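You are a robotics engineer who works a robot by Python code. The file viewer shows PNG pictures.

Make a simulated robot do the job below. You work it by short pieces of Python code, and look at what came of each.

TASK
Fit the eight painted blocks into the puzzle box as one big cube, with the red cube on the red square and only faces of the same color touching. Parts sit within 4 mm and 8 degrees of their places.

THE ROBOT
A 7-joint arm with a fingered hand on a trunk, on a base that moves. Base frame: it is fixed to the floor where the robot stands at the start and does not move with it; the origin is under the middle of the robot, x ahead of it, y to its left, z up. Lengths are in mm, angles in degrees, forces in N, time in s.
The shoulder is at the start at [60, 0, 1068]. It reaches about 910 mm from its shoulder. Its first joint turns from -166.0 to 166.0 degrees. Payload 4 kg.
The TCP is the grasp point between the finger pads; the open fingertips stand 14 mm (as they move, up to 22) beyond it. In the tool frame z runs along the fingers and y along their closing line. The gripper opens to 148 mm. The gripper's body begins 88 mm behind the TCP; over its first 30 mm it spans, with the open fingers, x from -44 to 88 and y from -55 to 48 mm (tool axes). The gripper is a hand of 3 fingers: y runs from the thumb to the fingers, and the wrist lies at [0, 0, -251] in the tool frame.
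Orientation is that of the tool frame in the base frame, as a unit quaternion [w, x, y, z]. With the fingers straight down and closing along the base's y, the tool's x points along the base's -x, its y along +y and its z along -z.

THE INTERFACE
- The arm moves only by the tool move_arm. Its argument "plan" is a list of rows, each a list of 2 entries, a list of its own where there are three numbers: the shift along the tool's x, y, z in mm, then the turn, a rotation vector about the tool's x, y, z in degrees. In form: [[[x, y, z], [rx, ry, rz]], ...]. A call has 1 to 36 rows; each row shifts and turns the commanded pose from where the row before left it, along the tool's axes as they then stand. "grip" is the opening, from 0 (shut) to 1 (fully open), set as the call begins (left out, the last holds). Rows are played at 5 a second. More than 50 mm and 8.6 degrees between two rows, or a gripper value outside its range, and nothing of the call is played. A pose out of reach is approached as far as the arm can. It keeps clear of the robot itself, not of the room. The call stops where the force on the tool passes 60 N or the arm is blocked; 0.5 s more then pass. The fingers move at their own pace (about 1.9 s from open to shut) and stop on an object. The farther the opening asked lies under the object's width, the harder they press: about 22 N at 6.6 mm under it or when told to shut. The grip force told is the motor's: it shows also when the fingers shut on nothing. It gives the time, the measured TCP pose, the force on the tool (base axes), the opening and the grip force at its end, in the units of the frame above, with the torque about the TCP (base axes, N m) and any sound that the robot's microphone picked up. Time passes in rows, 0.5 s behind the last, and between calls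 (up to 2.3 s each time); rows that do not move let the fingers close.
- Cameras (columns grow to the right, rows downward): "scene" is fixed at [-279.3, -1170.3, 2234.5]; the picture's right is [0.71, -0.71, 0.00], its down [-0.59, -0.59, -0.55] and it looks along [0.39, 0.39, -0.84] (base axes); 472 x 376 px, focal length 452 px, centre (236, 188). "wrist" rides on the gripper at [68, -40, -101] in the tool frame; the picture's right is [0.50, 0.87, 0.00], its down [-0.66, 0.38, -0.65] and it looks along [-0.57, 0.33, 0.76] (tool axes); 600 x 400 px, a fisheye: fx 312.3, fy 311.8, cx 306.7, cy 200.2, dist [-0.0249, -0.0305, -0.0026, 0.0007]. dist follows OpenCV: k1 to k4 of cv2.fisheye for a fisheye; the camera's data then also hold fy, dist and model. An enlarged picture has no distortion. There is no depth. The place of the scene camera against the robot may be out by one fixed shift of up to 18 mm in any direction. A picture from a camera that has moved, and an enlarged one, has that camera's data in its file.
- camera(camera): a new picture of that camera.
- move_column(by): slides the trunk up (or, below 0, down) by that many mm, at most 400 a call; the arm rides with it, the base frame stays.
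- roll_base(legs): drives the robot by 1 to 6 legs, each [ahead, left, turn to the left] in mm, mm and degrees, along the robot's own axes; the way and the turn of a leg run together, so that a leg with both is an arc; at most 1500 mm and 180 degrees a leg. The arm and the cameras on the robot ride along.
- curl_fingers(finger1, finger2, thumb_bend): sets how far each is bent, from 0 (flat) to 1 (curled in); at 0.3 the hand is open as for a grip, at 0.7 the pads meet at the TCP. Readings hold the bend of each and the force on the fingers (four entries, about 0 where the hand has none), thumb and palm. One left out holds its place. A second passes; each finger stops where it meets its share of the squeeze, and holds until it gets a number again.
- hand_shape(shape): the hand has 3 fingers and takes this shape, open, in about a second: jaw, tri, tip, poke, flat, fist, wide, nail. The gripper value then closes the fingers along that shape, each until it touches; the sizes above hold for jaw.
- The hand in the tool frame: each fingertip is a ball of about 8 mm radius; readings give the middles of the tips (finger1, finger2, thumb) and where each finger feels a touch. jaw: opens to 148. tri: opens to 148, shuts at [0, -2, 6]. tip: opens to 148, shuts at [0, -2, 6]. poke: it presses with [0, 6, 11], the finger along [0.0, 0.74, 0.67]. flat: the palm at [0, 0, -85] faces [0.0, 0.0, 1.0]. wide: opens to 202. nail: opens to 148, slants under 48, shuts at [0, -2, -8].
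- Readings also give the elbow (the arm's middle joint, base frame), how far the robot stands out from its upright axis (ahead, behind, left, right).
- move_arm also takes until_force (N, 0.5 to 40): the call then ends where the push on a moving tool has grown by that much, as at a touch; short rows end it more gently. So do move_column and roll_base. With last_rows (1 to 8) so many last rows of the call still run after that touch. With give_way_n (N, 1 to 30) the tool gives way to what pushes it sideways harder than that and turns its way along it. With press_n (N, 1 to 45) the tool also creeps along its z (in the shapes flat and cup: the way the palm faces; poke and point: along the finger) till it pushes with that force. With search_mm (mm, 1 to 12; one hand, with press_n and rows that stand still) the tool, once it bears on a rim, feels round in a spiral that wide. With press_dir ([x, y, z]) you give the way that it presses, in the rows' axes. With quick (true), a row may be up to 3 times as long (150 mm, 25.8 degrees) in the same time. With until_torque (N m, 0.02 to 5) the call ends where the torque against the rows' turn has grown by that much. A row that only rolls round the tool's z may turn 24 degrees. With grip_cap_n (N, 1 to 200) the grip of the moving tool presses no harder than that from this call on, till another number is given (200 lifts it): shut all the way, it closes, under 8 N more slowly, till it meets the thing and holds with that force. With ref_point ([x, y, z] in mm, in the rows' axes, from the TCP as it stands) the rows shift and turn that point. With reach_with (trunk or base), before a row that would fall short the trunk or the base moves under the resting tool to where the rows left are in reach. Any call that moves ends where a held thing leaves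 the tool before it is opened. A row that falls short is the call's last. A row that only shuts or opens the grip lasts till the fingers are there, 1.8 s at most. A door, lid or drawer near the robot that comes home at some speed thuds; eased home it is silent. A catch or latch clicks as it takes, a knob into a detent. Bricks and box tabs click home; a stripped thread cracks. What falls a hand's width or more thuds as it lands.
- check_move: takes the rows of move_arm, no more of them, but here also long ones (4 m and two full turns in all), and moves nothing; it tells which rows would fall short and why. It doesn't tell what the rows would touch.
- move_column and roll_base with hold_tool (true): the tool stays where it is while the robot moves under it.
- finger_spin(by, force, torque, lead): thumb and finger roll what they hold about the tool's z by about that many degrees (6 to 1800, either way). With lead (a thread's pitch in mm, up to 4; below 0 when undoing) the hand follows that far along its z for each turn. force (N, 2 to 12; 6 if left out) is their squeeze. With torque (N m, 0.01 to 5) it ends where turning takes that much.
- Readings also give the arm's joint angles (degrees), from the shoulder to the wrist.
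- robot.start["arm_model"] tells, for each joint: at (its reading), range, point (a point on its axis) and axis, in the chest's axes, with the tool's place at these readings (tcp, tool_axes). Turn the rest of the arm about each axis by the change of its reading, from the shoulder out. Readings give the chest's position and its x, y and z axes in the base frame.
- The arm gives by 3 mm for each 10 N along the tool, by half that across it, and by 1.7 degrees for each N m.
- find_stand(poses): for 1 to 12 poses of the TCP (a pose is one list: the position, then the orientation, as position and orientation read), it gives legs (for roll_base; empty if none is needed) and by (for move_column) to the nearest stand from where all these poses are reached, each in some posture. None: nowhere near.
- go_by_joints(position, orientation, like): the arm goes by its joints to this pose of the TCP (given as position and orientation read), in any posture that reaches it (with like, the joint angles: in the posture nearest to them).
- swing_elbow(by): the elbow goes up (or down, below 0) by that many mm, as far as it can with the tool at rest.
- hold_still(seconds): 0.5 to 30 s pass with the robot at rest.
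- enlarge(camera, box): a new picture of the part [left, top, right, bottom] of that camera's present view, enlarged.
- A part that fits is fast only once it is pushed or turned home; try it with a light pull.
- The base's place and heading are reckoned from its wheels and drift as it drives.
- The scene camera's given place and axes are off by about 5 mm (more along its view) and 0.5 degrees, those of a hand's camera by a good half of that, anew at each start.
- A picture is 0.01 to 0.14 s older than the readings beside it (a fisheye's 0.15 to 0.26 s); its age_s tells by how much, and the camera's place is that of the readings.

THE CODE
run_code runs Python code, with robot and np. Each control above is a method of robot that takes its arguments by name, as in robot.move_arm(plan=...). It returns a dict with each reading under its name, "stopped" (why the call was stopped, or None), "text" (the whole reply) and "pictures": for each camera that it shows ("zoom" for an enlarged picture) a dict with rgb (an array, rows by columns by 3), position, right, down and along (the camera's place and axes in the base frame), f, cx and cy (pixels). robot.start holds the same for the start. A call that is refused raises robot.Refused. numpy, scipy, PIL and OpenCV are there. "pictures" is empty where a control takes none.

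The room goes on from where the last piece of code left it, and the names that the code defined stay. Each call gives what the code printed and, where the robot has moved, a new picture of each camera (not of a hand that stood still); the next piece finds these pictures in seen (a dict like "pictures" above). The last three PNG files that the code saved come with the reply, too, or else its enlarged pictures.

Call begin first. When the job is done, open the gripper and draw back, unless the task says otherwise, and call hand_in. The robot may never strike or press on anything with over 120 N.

Request:
begin()

```text
The code runs in /workdir/runs/start0.
clock: 0.0
position: [0.2, -290.2, 1056.5]
orientation: [0.0, 0.001, 1.0, -0.001]
force: [0.0, -0.8, -0.4]
torque: [-0.01, 0.01, 0.03]
finger_gap: 148.2
grip_force: 0.1
shape: jaw
bend: [0.3, 0.3, 0.3]
finger forces: [0.0, 0.0, 0.1, 0.0, 0.0, 0.0]
fingertips: [[71.0, 41.0, 5.7], [-70.6, 40.8, 5.4], [0.3, -81.7, 6.1]]
joint angles: [18.3, -28.5, -63.7, 122.5, -26.6, 73.0, -160.6]
elbow: [-87.5, 17.9, 1369.2]
trunk travel left (down, up): [-503.0, 87.0]
robot x, y, heading: [0.3, -1.5, 0.1]
stands out: [261.0, 285.0, 310.0, 382.0]
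chest position: [-0.7, 1.2, 1067.3]
chest axes: [[1.0, 0.0, 0.0001], [0.0, 1.0, 0.0], [-0.0001, 0.0, 1.0]]
at 0 s; pictures: scene, wrist
```

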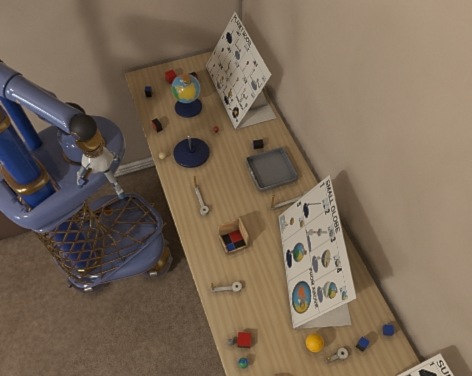

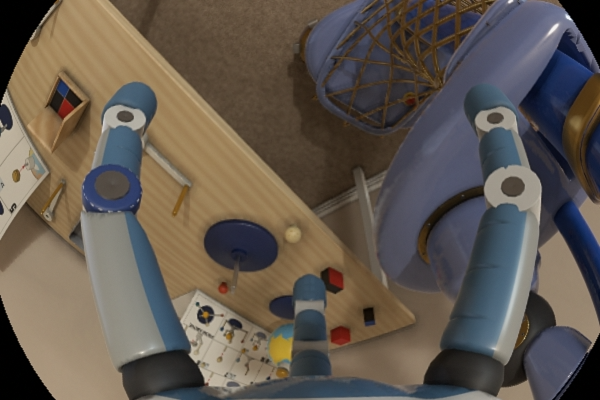

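```python
print(robot.start.keys())
print(robot.start['arm_model'])
for k,v in robot.start['pictures'].items():
    print(k,{a:b for a,b in v.items() if a!='rgb'})
from PIL import Image
def save(p,name):
    Image.fromarray(np.asarray(p['rgb']).astype(np.uint8)).save(name)
r=robot.enlarge(camera='scene',box=[110,20,310,180]); save(r['pictures']['zoom'],'a.png')
print({a:b for a,b in r['pictures']['zoom'].items() if a!='rgb'}, r['pictures']['zoom']['rgb'].shape)
r=robot.enlarge(camera='scene',box=[170,140,370,300]); save(r['pictures']['zoom'],'b.png')
r=robot.enlarge(camera='scene',box=[200,256,472,376]); save(r['pictures']['zoom'],'c.png')
```

```text
dict_keys(['stopped', 'text', 'clock', 'position', 'orientation', 'force', 'torque', 'finger_gap', 'grip_force', 'shape', 'bend', 'finger forces', 'fingertips', 'joint angles', 'elbow', 'trunk travel left (down, up)', 'robot x, y, heading', 'stands out', 'chest position', 'chest axes', 'pictures', 'arm_model'])
{'at': [18.3, -28.51, -63.69, 122.45, -26.59, 72.97, -160.59], 'range': [[-164.0, 164.0], [-84.0, 118.0], [-147.0, 147.0], [2.0, 147.0], [-164.0, 164.0], [-115.0, 115.0], [-172.0, 172.0]], 'point': [[60.1, 0.0, -161.7], [60.1, 0.0, 0.2], [14.4, 15.1, 88.9], [-89.2, 14.9, 303.7], [-68.5, -92.9, 304.6], [1.3, -291.2, 240.2], [1.3, -291.2, 170.2]], 'axis': [[-0.0001, 0.0, -1.0], [0.314, 0.9494, 0.0], [-0.4531, 0.1499, 0.8788], [0.8871, 0.1735, 0.4278], [0.3177, -0.9018, -0.293], [0.9432, 0.3323, -0.0001], [-0.0001, 0.0, -1.0]], 'slides': [False, False, False, False, False, False, False], 'tcp': [1.3, -291.2, -10.5], 'tool_axes': [[-1.0, 0.0, 0.0001], [0.0, 1.0, 0.0], [-0.0001, 0.0, -1.0]]}
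scene {'position': array([ -279.3, -1170.3,  2234.5]), 'right': array([ 0.7079, -0.7063,  0.    ]), 'down': array([-0.5916, -0.5929, -0.5462]), 'along': array([ 0.3858,  0.3867, -0.8376]), 'f': 451.5, 'cx': 236.0, 'cy': 188.0, 'age_s': 0.025}
wrist {'position': array([ -68.2, -331.6, 1158.2]), 'right': array([-4.995e-01,  8.663e-01, -7.000e-04]), 'down': array([0.6551, 0.3783, 0.654 ]), 'along': array([ 0.5668,  0.3262, -0.7565]), 'f': 312.3, 'cx': 306.7, 'cy': 200.2, 'fy': 311.8, 'dist': array([-0.0249, -0.0305, -0.0026,  0.0007]), 'model': 'fisheye', 'age_s': 0.175}
{'position': array([ -279.3, -1170.3,  2234.5]), 'right': array([ 0.7079, -0.7063,  0.    ]), 'down': array([-0.5916, -0.5929, -0.5462]), 'along': array([ 0.3858,  0.3867, -0.8376]), 'f': 1061.1, 'cx': 297.1, 'cy': 394.8, 'age_s': 0.025} (376, 472, 3)
at 0 s; pictures: a.png, b.png, c.png
```

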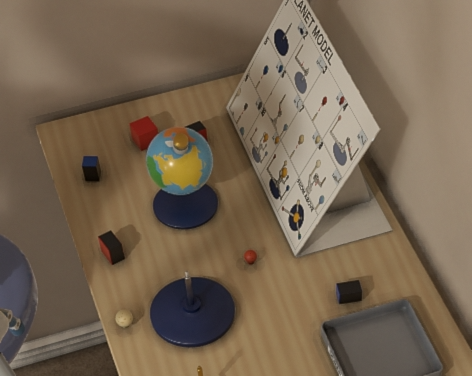

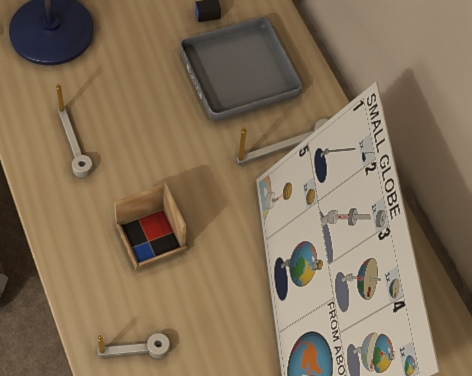

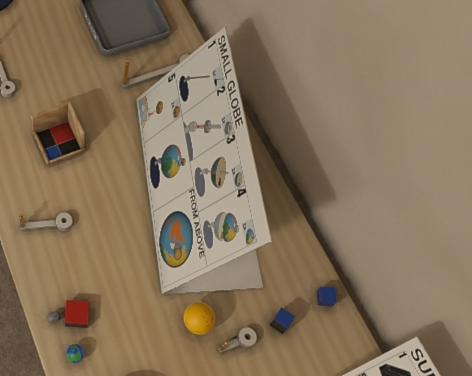

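```python
Z={}
def zoom(cam,box,name=None):
    r=robot.enlarge(camera=cam,box=[int(b) for b in box]); p=r['pictures']['zoom']
    if name: save(p,name+'.png'); Z[name]=p
    return p
def mosaic(ps,name,cols=2):
    ims=[np.asarray(p['rgb'] if isinstance(p,dict) else p).astype(np.uint8) for p in ps]
    h=max(i.shape[0] for i in ims); w=max(i.shape[1] for i in ims)
    rows=(len(ims)+cols-1)//cols
    M=np.zeros((rows*h,cols*w,3),np.uint8)
    for k,i in enumerate(ims):
        M[(k//cols)*h:(k//cols)*h+i.shape[0],(k%cols)*w:(k%cols)*w+i.shape[1]]=i
    Image.fromarray(M).save(name)
def zc(u,v,name,w=78):
    h=w*376/472
    return zoom('scene',[u-w/2,v-h/2,u+w/2,v+h/2],name)
ps=[zc(234,236,'s_box'),zc(170,85,'s_1'),zc(160,125,'s_2'),zc(258,144,'s_3'),zc(245,340,'s_4'),zc(376,336,'s_5')]
mosaic(ps,'m.png',3)
for p in ps: print(p['f'],p['cx'],p['cy'])
```

```text
2694.9 247.9 -95.5
2694.9 629.9 805.7
2694.9 689.6 567.0
2694.9 104.7 453.6
2694.9 182.3 -716.2
2694.9 -599.6 -692.3
at 0 s; pictures: s_4.png, s_5.png, m.png
```

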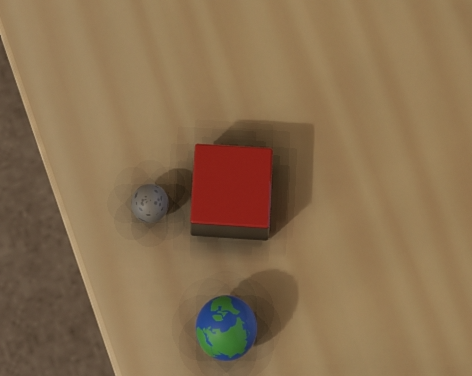

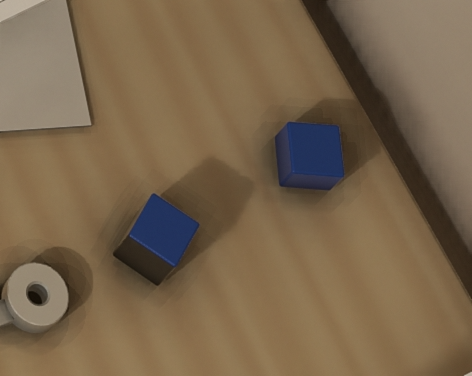

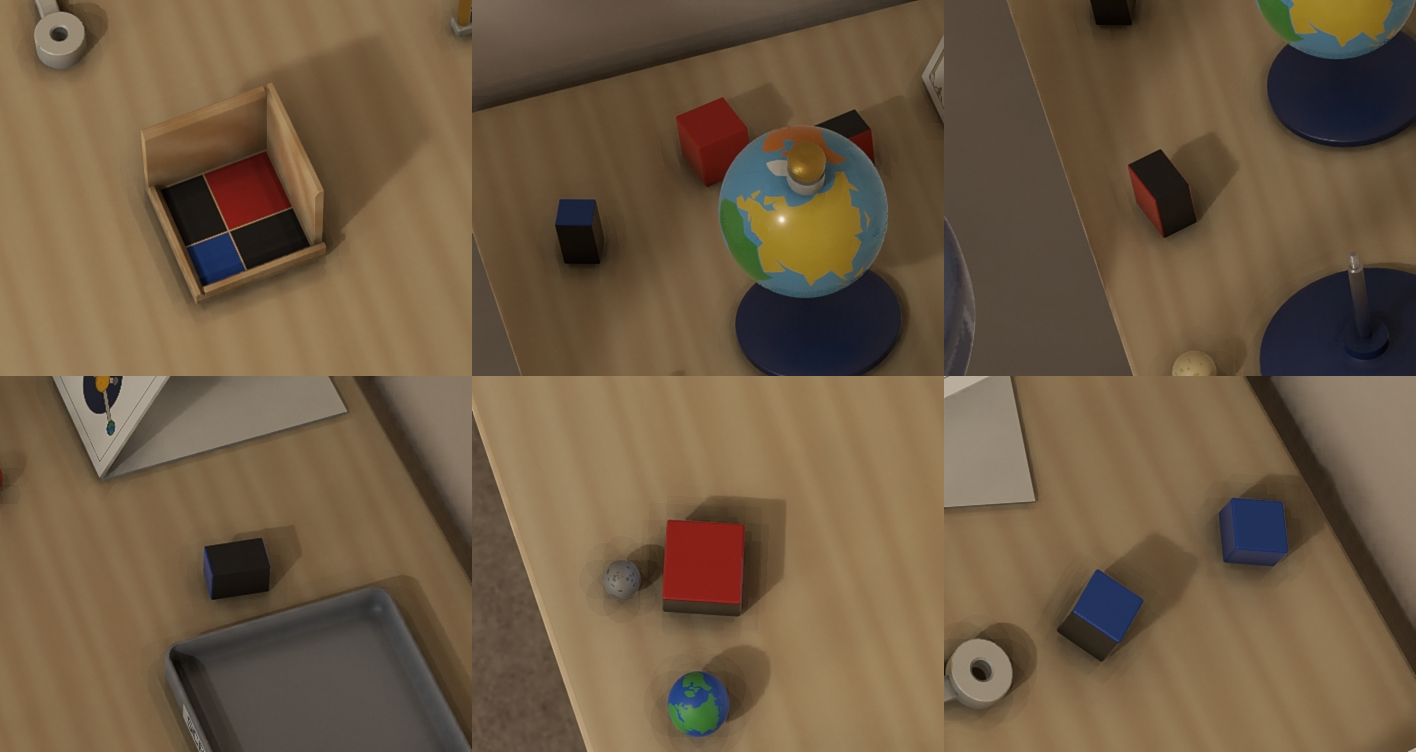

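```python
import cv2
from scipy.spatial.transform import Rotation as Rot
def ray(p,u,v):
    if p.get('model')=='fisheye':
        K=np.array([[p['f'],0,p['cx']],[0,p['fy'],p['cy']],[0,0,1]])
        xy=cv2.fisheye.undistortPoints(np.array([[[u,v]]],float),K,np.array(p['dist'],float))[0,0]
    else:
        xy=[(u-p['cx'])/p['f'],(v-p['cy'])/p.get('fy',p['f'])]
    d=xy[0]*np.array(p['right'])+xy[1]*np.array(p['down'])+np.array(p['along'])
    return np.array(p['position'],float),d/np.linalg.norm(d)
def onz(p,u,v,z):
    o,d=ray(p,u,v); return o+d*(z-o[2])/d[2]
def proj(p,P):
    P=np.atleast_2d(np.array(P,float))-np.array(p['position'])
    c=np.stack([P@np.array(p['right']),P@np.array(p['down']),P@np.array(p['along'])],1)
    if p.get('model')=='fisheye':
        r=np.hypot(c[:,0],c[:,1]); th=np.arctan2(r,c[:,2]); k=p['dist']
        td=th*(1+k[0]*th**2+k[1]*th**4+k[2]*th**6+k[3]*th**8)
        s=td/np.maximum(r,1e-9)
        return np.stack([p['cx']+p['f']*c[:,0]*s,p['cy']+p['fy']*c[:,1]*s],1)
    return np.stack([p['cx']+p['f']*c[:,0]/c[:,2],p['cy']+p.get('fy',p['f'])*c[:,1]/c[:,2]],1)
def tri(obs):
    A=np.zeros((3,3));b=np.zeros(3);rs=[]
    for p,u,v in obs:
        o,d=ray(p,u,v);M=np.eye(3)-np.outer(d,d);A+=M;b+=M@o;rs.append((o,M))
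    X=np.linalg.solve(A,b)
    return X,[round(float(np.linalg.norm(M@(X-o))),2) for o,M in rs]
np.set_printoptions(precision=2,suppress=True,linewidth=160)
S=robot.start['pictures']['scene'];W=robot.start['pictures']['wrist']
print(tri([(S,162.5,155),(W,292,234)]))
print(tri([(S,216,129),(W,223,287)]))
print(tri([(S,125,72),(W,415,321)]))
print(tri([(Z['s_box'],230,232),(W,64,98)]))
```

```text
(array([ 304.35, -153.87,  763.67]), [9.88, 9.88])
(array([ 557.3 , -205.34,  759.69]), [9.79, 9.79])
(array([488.39, 352.38, 755.87]), [10.14, 10.14])
(array([ 235.62, -642.66,  750.76]), [7.46, 7.46])
at 0 s; pictures: none, as the robot has not moved
```

```python
pts={'box':(233,240,755),'Rcube':(170,76,770),'RB1':(157,125,770),'RB2':(195,77,770),'RBflat':(245,340,775),'BB1':(148,92,770),'BB2':(363,343,770),'BBly':(258,144,765),'Bcube':(389,330,765),
'globebase':(188,107,750),'pole':(191,153,750),'corner':(125,72,750),'edge':(228,376,750),'back':(417,358,750),'back2':(215,50,750),'tray':(272,168,760),'sign1a':(237,128,750),'sign1b':(205,66,750),'sign2a':(292,328,750),'sign2b':(278,216,750)}
for k,(u,v,z) in pts.items(): print(k,onz(S,u,v,z))
def topview(p,x0,x1,y0,y1,z,s=1.0):
    # image: up=+x, left=+y
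    xs=np.arange(x1,x0,-1/s); ys=np.arange(y1,y0,-1/s)
    X,Y=np.meshgrid(xs,ys,indexing='ij')
    uv=proj(p,np.stack([X.ravel(),Y.ravel(),np.full(X.size,z)],1)).astype(np.float32)
    return cv2.remap(np.asarray(p['rgb']).astype(np.uint8),uv[:,0].reshape(X.shape),uv[:,1].reshape(X.shape),cv2.INTER_CUBIC)
T=topview(S,-500,1000,-1400,500,750,0.6)
for x in range(-500,1001,100):
    cv2.line(T,(0,int((1000-x)*.6)),(T.shape[1],int((1000-x)*.6)),(255,255,255) if x==0 else (120,120,120),1); cv2.putText(T,str(x),(2,int((1000-x)*.6)),0,0.4,(255,255,0))
for y in range(-1400,501,100):
    cv2.line(T,(int((500-y)*.6),0),(int((500-y)*.6),T.shape[0]),(255,255,255) if y==0 else (120,120,120),1); cv2.putText(T,str(y),(int((500-y)*.6),12),0,0.4,(255,255,0))
Image.fromarray(T).save('top.png')
```

```text
box [ 234.88 -639.45  755.  ]
Rcube [615.69 158.44 770.  ]
RB1 [383.31 -29.66 770.  ]
RB2 [693.04  71.99 770.  ]
RBflat [   7.53 -923.09  775.  ]
BB1 [479.1 150.  770. ]
BB2 [  266.19 -1192.46   770.  ]
BBly [ 616.12 -402.05  765.  ]
Bcube [  360.72 -1227.25   765.  ]
globebase [557.03 -29.93 750.  ]
pole [ 394.77 -231.25  750.  ]
corner [495.15 346.99 750.  ]
edge [-102.39 -957.96  750.  ]
back [  356.52 -1340.61   750.  ]
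back2 [902.04 159.51 750.  ]
tray [ 569.88 -523.79  760.  ]
sign1a [ 624.94 -270.06  750.  ]
sign1b [790.07 110.66 750.  ]
sign2a [  148.46 -1000.39   750.  ]
sign2b [ 427.56 -686.13  750.  ]
at 0 s; pictures: top.png
```

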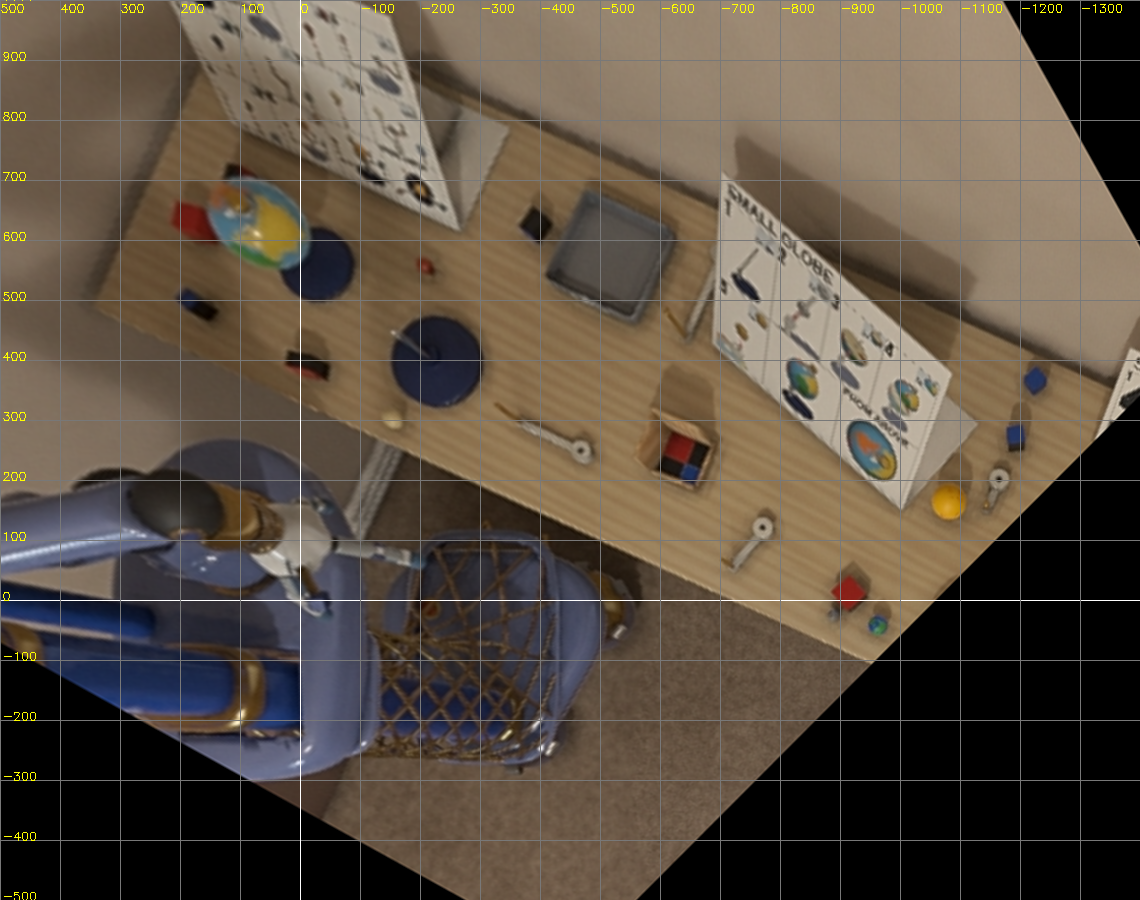

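```python
Z0=[[0,0,0],[0,0,0]]
for sh in ['jaw','tip','nail']:
    r=robot.hand_shape(shape=sh)
    print(sh,r['fingertips'],r['finger_gap'],r['bend'])
    for g in [0.6,0.4,0.3,0.2,0.1]:
        r=robot.move_arm(plan=[Z0]*2,grip=g)
        print('  ',g,r['fingertips'],r['finger_gap'],r['bend'],r['clock'])
        if g==0.3: Z[sh]=r['pictures'].get('wrist')
print(r['text'])
print(r['pictures'].keys())
```

```text
jaw [[71.0, 41.0, 5.7], [-70.6, 40.8, 5.4], [0.3, -81.7, 6.1]] 148.2 [0.3, 0.3, 0.3]
   0.6 [[45.4, 25.0, 5.6], [-45.1, 25.7, 6.3], [0.7, -53.0, 5.8]] 88.8 [0.46, 0.46, 0.46] 3.0
   0.4 [[31.0, 17.7, 5.9], [-31.1, 18.0, 5.7], [0.1, -36.8, 6.1]] 57.2 [0.55, 0.55, 0.54] 4.0
   0.3 [[26.8, 14.2, 4.7], [-25.9, 15.5, 4.3], [0.4, -29.7, 6.6]] 44.4 [0.58, 0.58, 0.58] 5.2
   0.2 [[20.6, 11.3, 6.2], [-19.6, 10.9, 6.3], [-0.4, -23.2, 6.1]] 29.9 [0.62, 0.62, 0.62] 6.4
   0.1 [[13.4, 7.0, 4.8], [-12.1, 6.6, 5.0], [-0.2, -15.5, 5.6]] 14.8 [0.66, 0.66, 0.66] 8.1
tip [[69.4, 40.1, 5.8], [-69.6, 40.0, 6.0], [-0.5, -79.2, 6.7]] 138.1 [0.31, 0.31, 0.33]
   0.6 [[45.3, 26.2, 5.2], [-45.6, 26.3, 5.6], [0.3, -52.7, 6.2]] 88.6 [0.46, 0.46, 0.46] 11.2
   0.4 [[31.5, 19.3, 6.0], [-32.0, 18.6, 5.8], [-0.3, -36.7, 5.7]] 59.0 [0.54, 0.54, 0.54] 12.5
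   0.3 [[25.2, 15.1, 5.8], [-25.3, 15.2, 6.6], [-0.2, -30.4, 5.7]] 44.0 [0.59, 0.59, 0.58] 13.7
   0.2 [[19.6, 11.7, 6.4], [-19.3, 10.6, 6.2], [-0.2, -23.1, 5.9]] 29.6 [0.63, 0.63, 0.62] 14.9
   0.1 [[12.1, 7.9, 5.6], [-12.1, 7.6, 5.9], [0.7, -15.3, 5.8]] 14.5 [0.67, 0.67, 0.66] 16.2
nail [[68.7, 39.9, 6.2], [-69.2, 40.4, 6.3], [0.1, -81.4, 7.2]] 140.2 [0.31, 0.31, 0.32]
   0.6 [[45.2, 25.8, 6.3], [-44.6, 25.9, 5.9], [0.3, -52.7, 6.1]] 89.1 [0.46, 0.46, 0.46] 19.1
   0.4 [[26.1, 15.2, -2.6], [-25.9, 14.6, -2.6], [0.4, -33.8, -2.1]] 55.9 [0.61, 0.61, 0.5] 20.4
   0.3 [[25.7, 14.7, -8.0], [-23.9, 15.1, -8.0], [-0.2, -30.4, -7.8]] 42.3 [0.62, 0.62, 0.51] 21.4
   0.2 [[19.2, 11.0, -8.2], [-19.1, 11.3, -8.5], [0.1, -23.7, -7.6]] 28.2 [0.67, 0.67, 0.55] 22.9
   0.1 [[12.1, 6.2, -8.8], [-12.2, 6.9, -9.2], [-0.1, -14.9, -8.0]] 14.9 [0.72, 0.72, 0.59] 24.1
clock: 24.1
position: [0.2, -290.2, 1056.5]
orientation: [0.0, 0.001, 1.0, -0.001]
force: [0.5, -0.6, -0.1]
mean force: [0.01, 0.0, 0.07]
torque: [0.0, 0.0, 0.0]
finger_gap: 14.9
grip_force: 0.1
shape: nail
bend: [0.72, 0.72, 0.59]
finger forces: [0.0, 0.0, 0.1, 0.0, 0.0, 0.1]
fingertips: [[12.1, 6.2, -8.8], [-12.2, 6.9, -9.2], [-0.1, -14.9, -8.0]]
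joint angles: [18.3, -28.5, -63.7, 122.5, -26.6, 73.0, -160.6]
elbow: [-87.5, 17.9, 1369.2]
joints allow a turn about the tool's z of: [360.0, -10.0]
trunk travel left (down, up): [-503.0, 87.0]
robot x, y, heading: [0.3, -1.5, 0.1]
stands out: [261.0, 285.0, 310.0, 360.0]
chest position: [-0.7, 1.2, 1067.3]
chest axes: [[1.0, 0.0, 0.0001], [0.0, 1.0, 0.0], [-0.0001, 0.0, 1.0]]
dict_keys([])
at 24 s; pictures: scene, wrist
```

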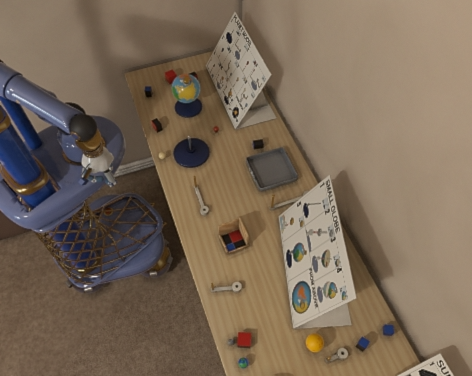

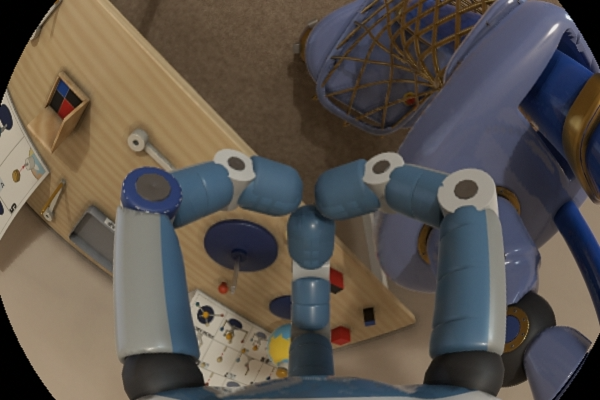

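```python
def pic(cam='wrist'):
    return robot.camera(camera=cam)['pictures'][cam]
robot.hand_shape(shape='jaw')
ps=[];ss=[]
for g in [0.45,0.28,0.18]:
    r=robot.move_arm(plan=[Z0]*5,grip=g)
    print(g,r['fingertips'],r['finger_gap'])
    ps.append(pic()); ss.append(zoom('scene',[60,130,140,194]))
r=robot.curl_fingers(thumb_bend=0.3); print(r['fingertips'],r['bend'],r['finger_gap'])
ps.append(pic()); ss.append(zoom('scene',[60,130,140,194]))
r=robot.curl_fingers(thumb_bend=0.0); print(r['fingertips'],r['bend'],r['finger_gap'])
ps.append(pic()); ss.append(zoom('scene',[60,130,140,194]))
r=robot.curl_fingers(thumb_bend=1.0,finger1=0.45,finger2=0.45); print(r['fingertips'],r['bend'],r['finger_gap'])
r=robot.hold_still(seconds=1); print(r['fingertips'],r['bend'],r['finger_gap'])
ps.append(pic()); ss.append(zoom('scene',[60,130,140,194]))
mosaic(ps,'m.png',3); mosaic(ss,'m2.png',3)
```

```text
0.45 [[36.0, 20.1, 5.8], [-35.5, 19.4, 5.3], [0.6, -40.8, 6.3]] 66.0
0.28 [[25.6, 14.3, 6.0], [-25.0, 13.5, 6.0], [-0.2, -29.3, 6.7]] 41.4
0.18 [[18.4, 9.6, 5.3], [-17.7, 9.8, 4.9], [-1.0, -22.2, 5.7]] 28.4
[[18.4, 9.6, 5.3], [-17.7, 9.8, 4.9], [0.0, -66.8, 8.2]] [0.63, 0.63, 0.47] 64.4
[[18.4, 9.6, 5.3], [-17.7, 9.8, 4.9], [-0.6, -111.7, -13.3]] [0.63, 0.63, 0.3] 109.9
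[[46.4, 26.6, 6.5], [-47.2, 26.9, 6.4], [0.0, -17.3, 1.5]] [0.45, 0.45, 0.62] 48.6
[[46.4, 26.6, 6.5], [-47.2, 26.9, 6.4], [-0.4, 26.7, -33.6]] [0.45, 0.45, 1.0] 46.2
at 36 s; pictures: scene, wrist, m.png, m2.png
```

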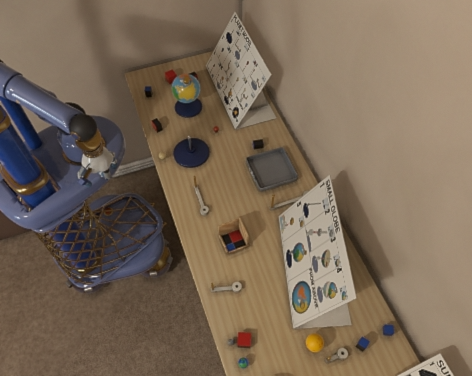

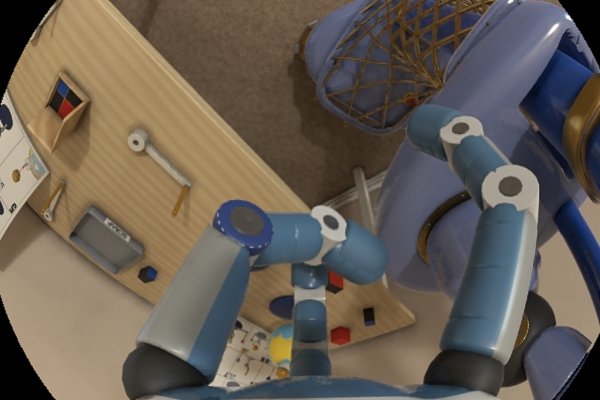

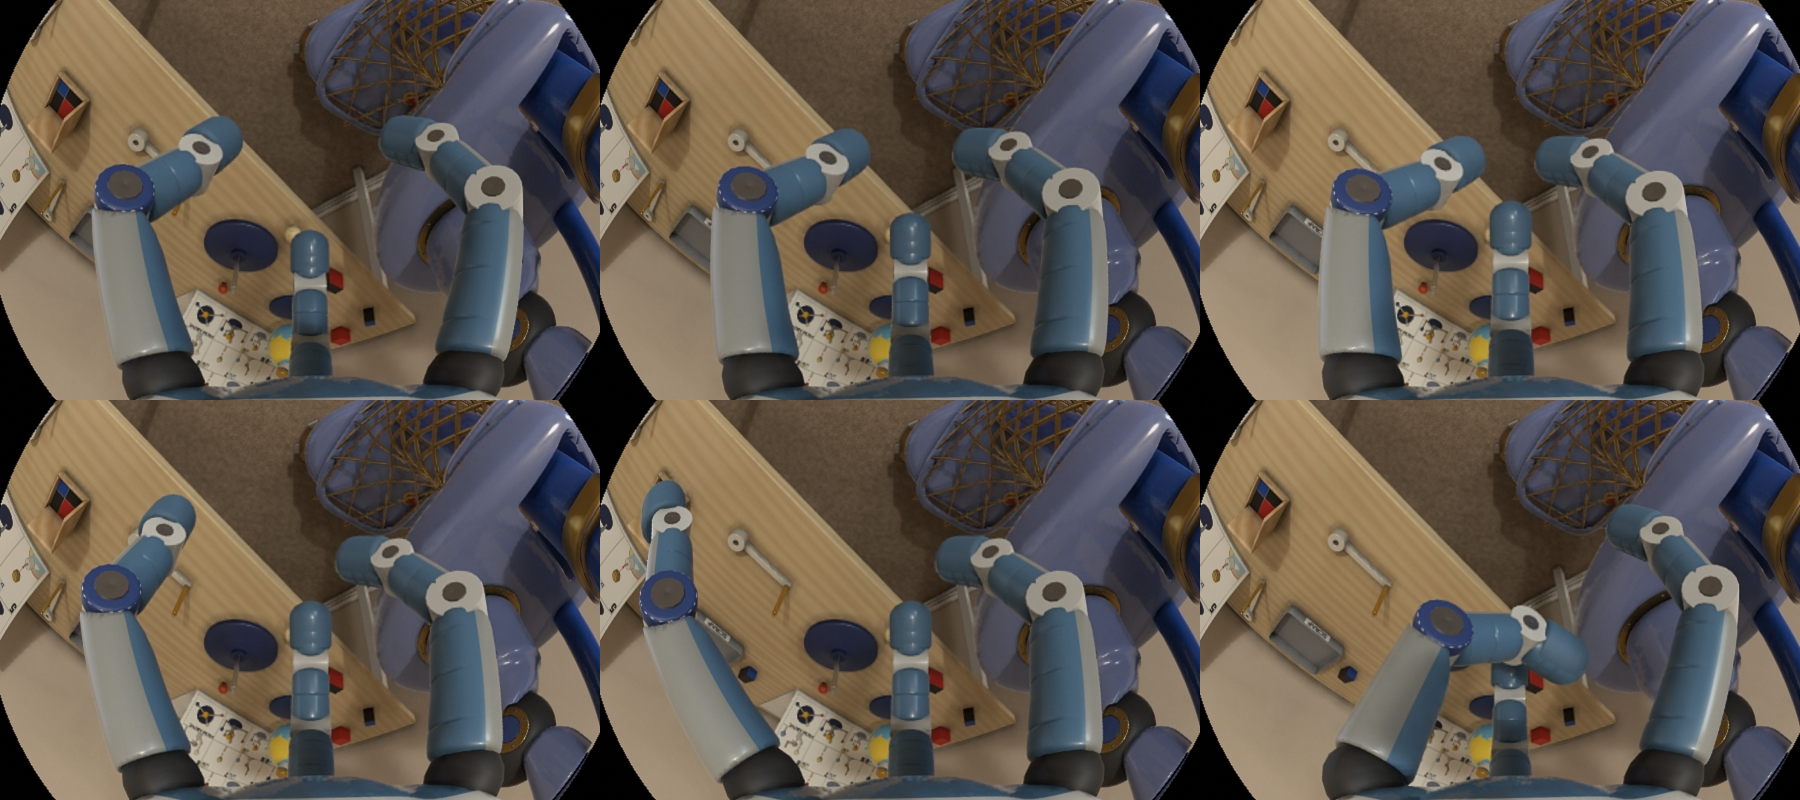

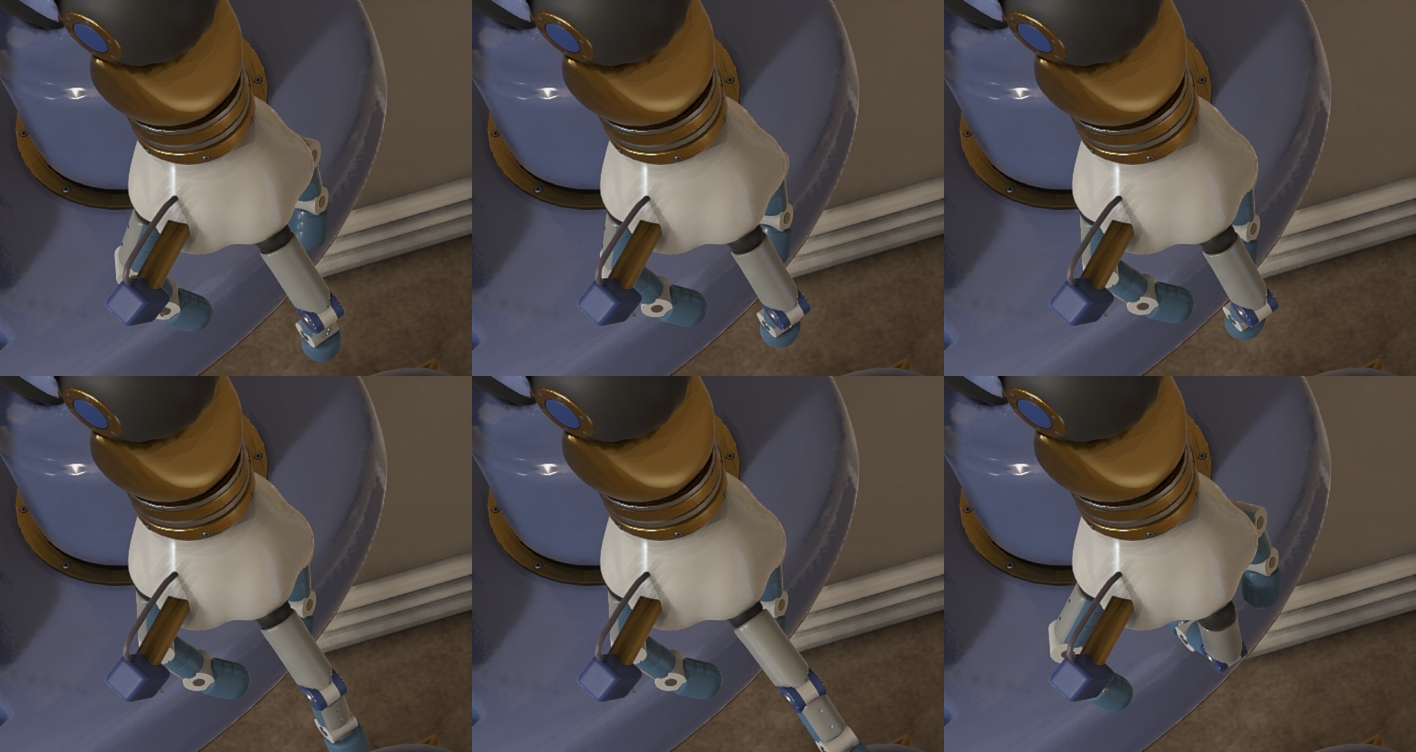

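```python
fp=ps
def quat2R(q): return Rot.from_quat([q[1],q[2],q[3],q[0]]).as_matrix()
def R2quat(R):
    q=Rot.from_matrix(R).as_quat(); return [float(q[3]),float(q[0]),float(q[1]),float(q[2])]
LAST={'r':r}
def upd(r): LAST['r']=r; return r
def pose():
    r=LAST['r']; return np.array(r['position'],float),quat2R(r['orientation'])
def Rz(a): return Rot.from_euler('z',a,degrees=True).as_matrix()
def Rdown(phi):
    # phi: world direction (deg) from TCP to thumb
    y=-np.array([np.cos(np.radians(phi)),np.sin(np.radians(phi)),0]); z=np.array([0,0,-1.]); x=np.cross(y,z)
    return np.stack([x,y,z],1)
def rows_between(p0,R0,p1,R1,step=30,astep=7,n=None,rv=None):
    if rv is None: rv=Rot.from_matrix(R0.T@R1).as_rotvec()
    d=np.array(p1,float)-p0
    if n is None: n=max(1,int(np.ceil(np.linalg.norm(d)/step-1e-6)),int(np.ceil(np.degrees(np.linalg.norm(rv))/astep-1e-6)))
    rows=[];R=R0.copy()
    for i in range(n):
        rows.append([(R.T@d/n).tolist(),np.degrees(rv/n).tolist()]); R=R@Rot.from_rotvec(rv/n).as_matrix()
    return rows
def brief(r):
    ft=np.array(r['fingertips'])
    print('pos',r['position'],'F',r.get('mean force',r['force']),'gap',r['finger_gap'],'ff',r['finger forces'],'J',r['joint angles'],'STOP' if r['stopped'] else '',r['stopped'] or '', [ (k,r[k]) for k in r if 'sound' in k or 'heard' in k or 'touch' in k])
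p0,R0=pose()
# finger joints in tool frame
def toolpt(p,u,v,ang,off):
    o,d=ray(p,u,v); o=R0.T@(o-p0); d=R0.T@d
    rad=np.array([np.cos(np.radians(ang)),np.sin(np.radians(ang)),0]); n=np.array([-rad[1],rad[0],0])
    if n@o<0: n=-n
    t=(off-n@o)/(n@d); X=o+t*d
    return np.array([X@rad,X[2]])
for name,p,js in [('g.45',fp[0],[(124,185),(201,148),(160,375)]),('g.28',fp[1],[(147,186),(228,157)]),('g.18',fp[2],[(153,187),(242,162)])]:
    print(name,'thumb',[toolpt(p,u,v,-90,8) for u,v in js])
for name,p,js in [('g.45',fp[0],[(493,186),(435,137),(465,378)]),('g.28',fp[1],[(470,188),(408,146)]),('g.18',fp[2],[(455,190),(391,152)])]:
    print(name,'f1',[toolpt(p,u,v,30,8) for u,v in js])
r=upd(robot.hand_shape(shape='flat')); print(r['fingertips']); 
r=upd(robot.hold_still(seconds=1.5)); print(r['fingertips']); a=pic()
r=upd(robot.hand_shape(shape='poke')); print(r['fingertips'])
r=upd(robot.hold_still(seconds=1.5)); print(r['fingertips']); b=pic()
r=upd(robot.hand_shape(shape='fist')); print(r['fingertips'])
r=upd(robot.hold_still(seconds=1.5)); print(r['fingertips']); c=pic()
r=upd(robot.hand_shape(shape='wide')); print(r['fingertips'])
r=upd(robot.hold_still(seconds=1.5)); print(r['fingertips']); d=pic()
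mosaic([a,b,c,d],'m.png',2)
```

```text
g.45 thumb [array([ 60.9 , -46.34]), array([ 46.25, -17.98]), array([ 38.05, -88.41])]
g.28 thumb [array([ 55.13, -43.37]), array([ 36.74, -16.62])]
g.18 thumb [array([ 53.51, -42.82]), array([ 31.69, -16.  ])]
g.45 f1 [array([ 59.11, -45.49]), array([ 52.12, -14.8 ]), array([ 36.82, -89.53])]
g.28 f1 [array([ 53.02, -42.79]), array([ 42.23, -13.42])]
g.18 f1 [array([ 48.95, -41.21]), array([ 35.93, -12.63])]
[[17.7, 15.3, 14.8], [-19.8, 10.3, 15.3], [0.8, 34.4, -11.0]]
[[12.9, 12.3, 16.0], [-14.5, 7.3, 15.4], [0.8, 34.4, -11.0]]
[[15.0, 7.7, -30.5], [-15.3, 8.3, -28.7], [0.5, 4.1, 5.1]]
[[16.6, 9.0, -32.4], [-15.4, 9.9, -32.9], [-0.1, 0.2, 5.8]]
[[-18.1, -9.1, -21.0], [15.4, -19.8, -42.2], [0.6, 37.9, -40.5]]
[[-18.1, -9.1, -21.0], [15.4, -19.8, -42.2], [-0.6, 38.0, -43.2]]
[[75.0, 41.6, 4.1], [-77.3, 41.6, 2.9], [0.0, -98.3, -3.6]]
[[94.7, 55.4, -12.1], [-94.2, 54.5, -11.8], [0.4, -109.0, -14.1]]
at 47 s; pictures: scene, wrist, m.png
```

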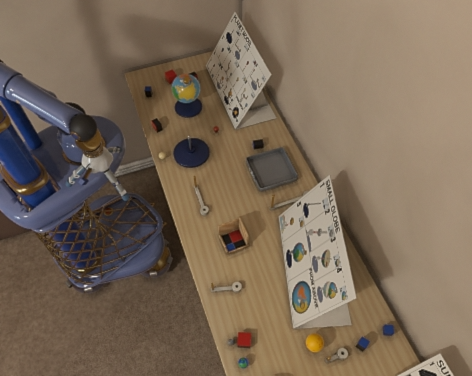

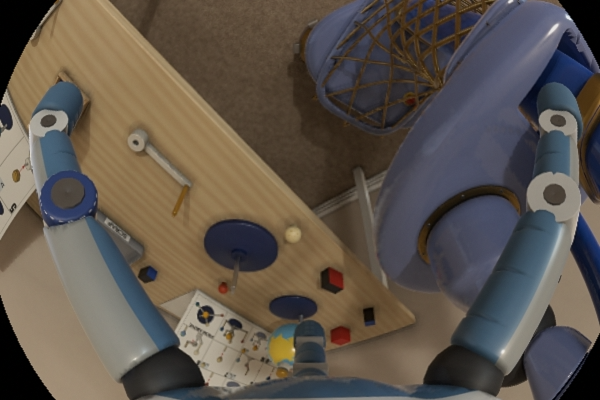

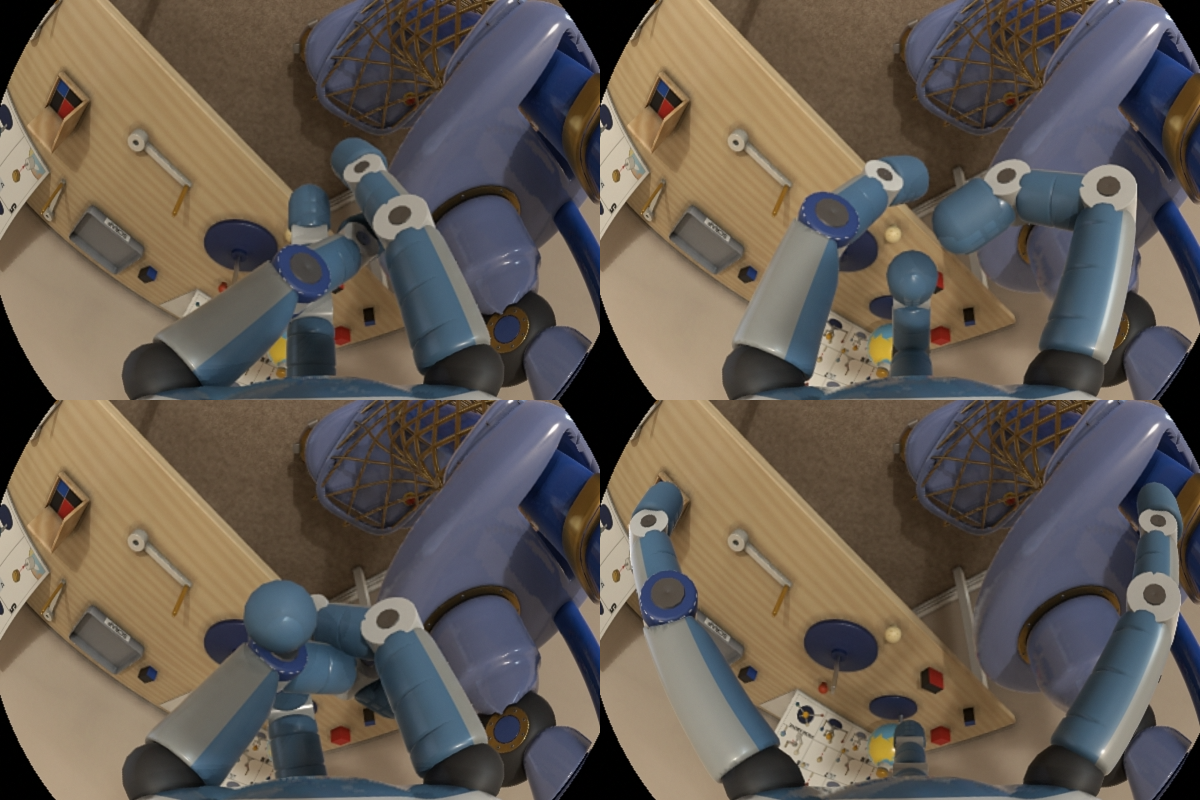

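```python
def mv(rows,**kw):
    r=upd(robot.move_arm(plan=rows,**kw))
    if r['stopped']: print('STOPPED:',r['stopped'])
    return r
def goto(p,R=None,step=30,astep=7,settle=1,check=False,rv=None,**kw):
    p0,R0=pose()
    if R is None: R=R0
    rows=rows_between(p0,R0,np.array(p,float),R,step,astep,rv=rv)
    if check:
        c=robot.check_move(plan=rows[:36]); print(c['text']); return c
    rows=rows+[Z0]*settle
    while rows:
        r=mv(rows[:36],**kw); rows=rows[36:]
        if r['stopped']: break
    return r
goto([190,-650,1030],Rdown(-100),check=True)
r=goto([190,-650,1056],Rdown(-100)); brief(r)
r=goto([200,-650,950],Rdown(-100)); brief(r)
print(r['text'])
```

```text
would fall short: row 13, 14 (row 13: the arm is stretched; short by 10.0 mm and 0.0 degrees; no clear posture reaches the last pose from here; it does with the base 0.0 mm ahead and -100.0 to the left; it does with the tool turned by [-30.0, 5.0, 0.0] degrees about the base axes; with reach_with the robot looks for a place from which the rows are in reach)
fingertips at the last pose, as now bent (base frame): [[108.0, -580.0, 1042.0], [295.0, -613.0, 1042.0], [173.0, -758.0, 1044.0]]
pos [171.0, -608.2, 1054.2] F [-0.1, -0.9, 0.6] gap 201.8 ff [0.0, 0.0, 0.1, 0.0, 0.1, 0.0] J [-96.4, -66.1, -128.3, 9.6, -48.8, 107.9, -156.9]   []
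pos [177.2, -617.5, 1028.8] F [-0.2, 0.8, -0.2] gap 201.8 ff [0.0, 0.0, 0.0, 0.0, 0.1, 0.0] J [-95.9, -67.5, -130.0, 12.3, -46.9, 104.6, -155.2]   []
clock: 50.5
position: [177.2, -617.5, 1028.8]
orientation: [0.0, 0.08, 0.997, 0.001]
force: [-0.2, 0.8, -0.2]
torque: [0.01, 0.0, 0.0]
finger_gap: 201.8
grip_force: 0.1
shape: wide
bend: [0.04, 0.05, 0.0]
finger forces: [0.0, 0.0, 0.0, 0.0, 0.1, 0.0]
fingertips: [[94.7, 55.4, -12.1], [-94.2, 54.5, -11.8], [0.4, -109.0, -14.1]]
joint angles: [-95.9, -67.5, -130.0, 12.3, -46.9, 104.6, -155.2]
elbow: [121.4, -315.5, 1175.4]
out of reach, approached as far as the arm can: row 2 (row 2: the arm is stretched; short by 30.0 mm and 0.0 degrees)
joints allow a turn about the tool's z of: [330.0, -20.0]
trunk travel left (down, up): [-503.0, 87.0]
robot x, y, heading: [0.3, -1.5, 0.1]
stands out: [294.0, 285.0, 310.0, 736.0]
chest position: [-1.3, -1.0, 1068.1]
chest axes: [[1.0, 0.0, 0.0001], [0.0, 1.0, 0.0], [-0.0001, 0.0, 1.0]]
at 51 s; pictures: scene, wrist
```

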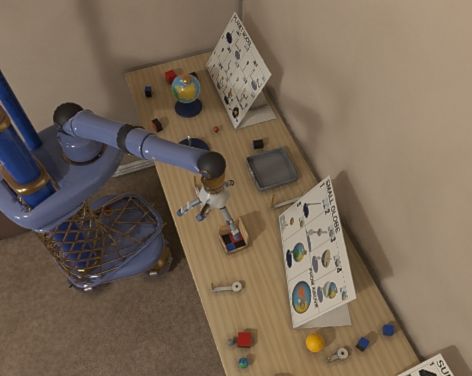

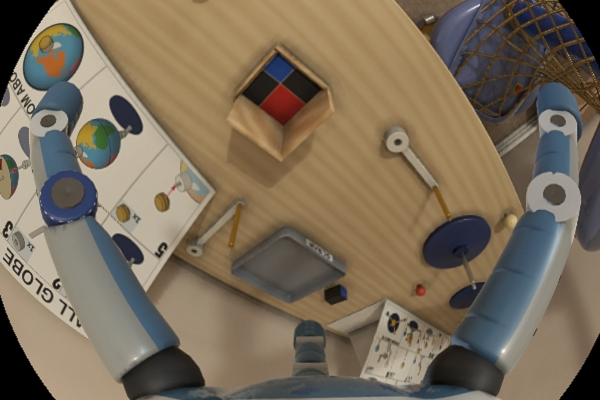

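```python
p=zoom('wrist',[210,40,360,170],'w_box0'); print({a:b for a,b in p.items() if a!='rgb'},p['rgb'].shape)
p=zoom('scene',[0,60,200,320],'s_rob')
W1=seen['wrist'];S1=seen['scene']
r=goto([130,-420,1056],Rdown(-110)); brief(r)
```

```text
{'position': array([ 104.2, -646.5, 1130.9]), 'right': array([-0.36,  0.93,  0.  ]), 'down': array([0.71, 0.27, 0.65]), 'along': array([ 0.61,  0.24, -0.76]), 'f': 1088.3, 'cx': 390.8, 'cy': 677.1, 'age_s': 0.175} (600, 600, 3)
pos [128.3, -420.2, 1054.5] F [0.0, 0.1, -0.1] gap 201.8 ff [0.0, 0.1, 0.0, 0.1, 0.0, 0.1] J [-43.6, -30.0, -104.0, 98.5, -30.2, 75.6, -124.3]   []
at 53 s; pictures: scene, wrist, w_box0.png, s_rob.png
```

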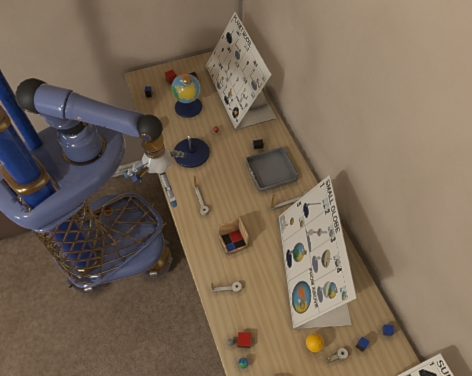

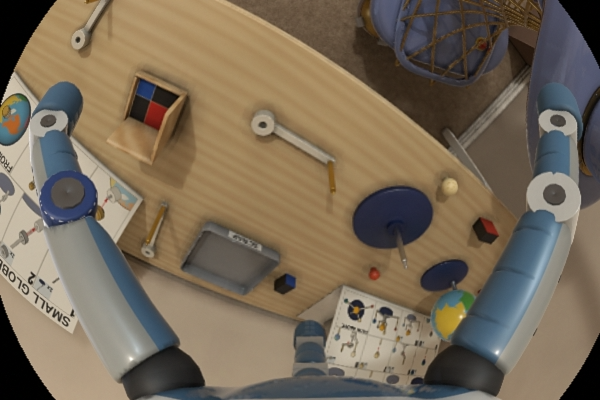

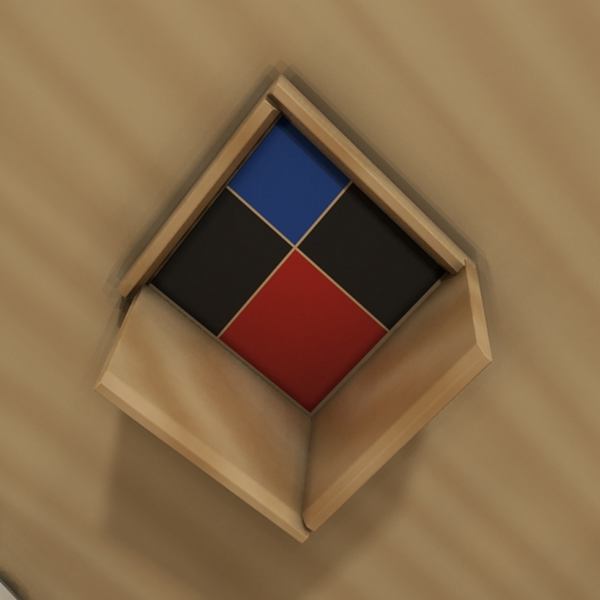

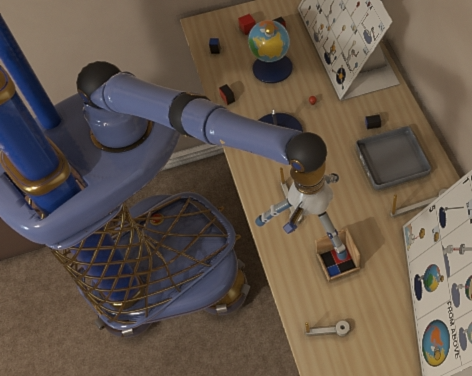

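```python
W2=seen['wrist']
print(tri([(W1,276,92),(W2,150.5,101)]))
print(tri([(W1,397,140),(W2,262,121)]))
print(tri([(W1,420.5,290),(W2,374.5,273)]))
r=upd(robot.roll_base(legs=[[-201,-439,0],[0,0,-24.6]])); print(r['text'])
```

```text
(array([ 241.82, -631.9 ,  762.03]), [6.4, 6.4])
(array([ 247.45, -459.55,  772.13]), [2.28, 2.28])
(array([ 555.81, -195.52,  770.23]), [1.34, 1.34])
clock: 58.2
position: [-253.5, -859.6, 1054.8]
orientation: [0.0, 0.373, 0.928, -0.001]
force: [-0.6, 1.5, 0.2]
torque: [-0.01, -0.04, -0.02]
finger_gap: 201.8
grip_force: 0.0
shape: wide
bend: [0.04, 0.05, 0.0]
finger forces: [0.0, 0.0, 0.0, 0.0, 0.1, 0.0]
fingertips: [[94.7, 55.4, -12.1], [-94.2, 54.5, -11.8], [0.4, -109.0, -14.1]]
joint angles: [-43.7, -30.2, -104.1, 98.4, -30.2, 75.7, -124.4]
elbow: [-299.0, -541.0, 1356.5]
trunk travel left (down, up): [-503.0, 87.0]
robot x, y, heading: [-199.6, -425.1, -24.0]
stands out: [261.0, 310.0, 320.0, 534.0]
chest position: [-201.7, -423.2, 1067.4]
chest axes: [[0.9138, -0.4062, 0.0002], [0.4062, 0.9138, 0.0], [-0.0002, 0.0001, 1.0]]
at 58 s; pictures: scene, wrist
```

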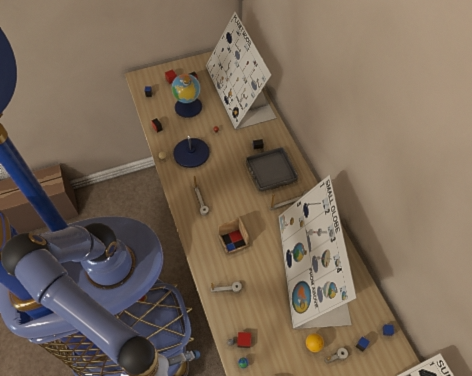

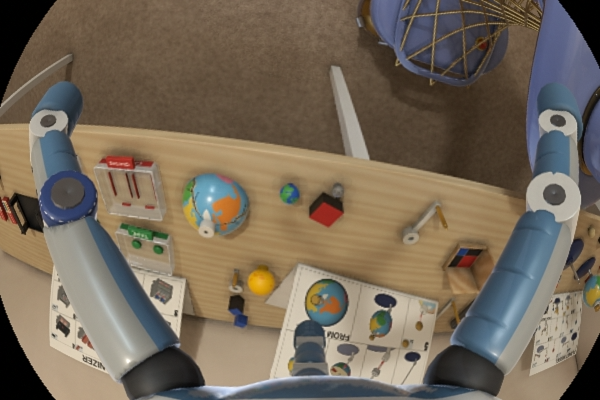

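```python
TH=-24.6
def T(u,v,z): return Rz(TH)@np.array([u,v,z],float)
def toT(P): return np.array(P,float)@Rz(TH)
r=goto(T(400,-700,1020),Rdown(-115)); brief(r)
r=goto(T(450,-510,950),Rdown(-100)); brief(r)
r=goto(T(450,-510,950),Rdown(-100),settle=3); brief(r)
def look(P,half=60,name=None):
    # full wrist picture and a zoom round world point P
    w=pic(); uv=proj(w,P)[0]
    half=int(half)
    u=int(np.clip(uv[0],half,600-half)); v=int(np.clip(uv[1],half,400-half))
    z=zoom('wrist',[u-half,v-half,u+half,v+half],name)
    tp,tR=pose(); z['tp']=tp; z['tR']=tR; w['tp']=tp; w['tR']=tR
    return w,z
BOXC=np.array([240,-635,790.])
w,z=look(BOXC,90,'c0'); print(z['position'],z['f'])
```

```text
pos [71.3, -802.0, 1020.1] F [-0.1, 0.0, -0.3] gap 201.8 ff [0.0, 0.0, 0.0, 0.0, 0.0, 0.0] J [-89.5, -30.2, -105.9, 104.4, -31.3, 69.6, -95.7]   []
pos [198.7, -651.0, 950.9] F [0.1, -0.4, 0.4] gap 201.8 ff [0.0, 0.0, 0.0, 0.0, 0.1, 0.0] J [-118.7, -33.4, -110.3, 113.9, -36.9, 59.0, -78.0]   []
pos [196.0, -652.5, 948.8] F [0.1, -0.02, 0.28] gap 201.8 ff [0.1, 0.1, 0.1, 0.0, 0.1, 0.0] J [-118.2, -33.3, -110.1, 114.3, -36.9, 58.8, -78.2]   []
[ 121.4 -680.7 1052. ] 883.5
at 64 s; pictures: scene, wrist, c0.png
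```

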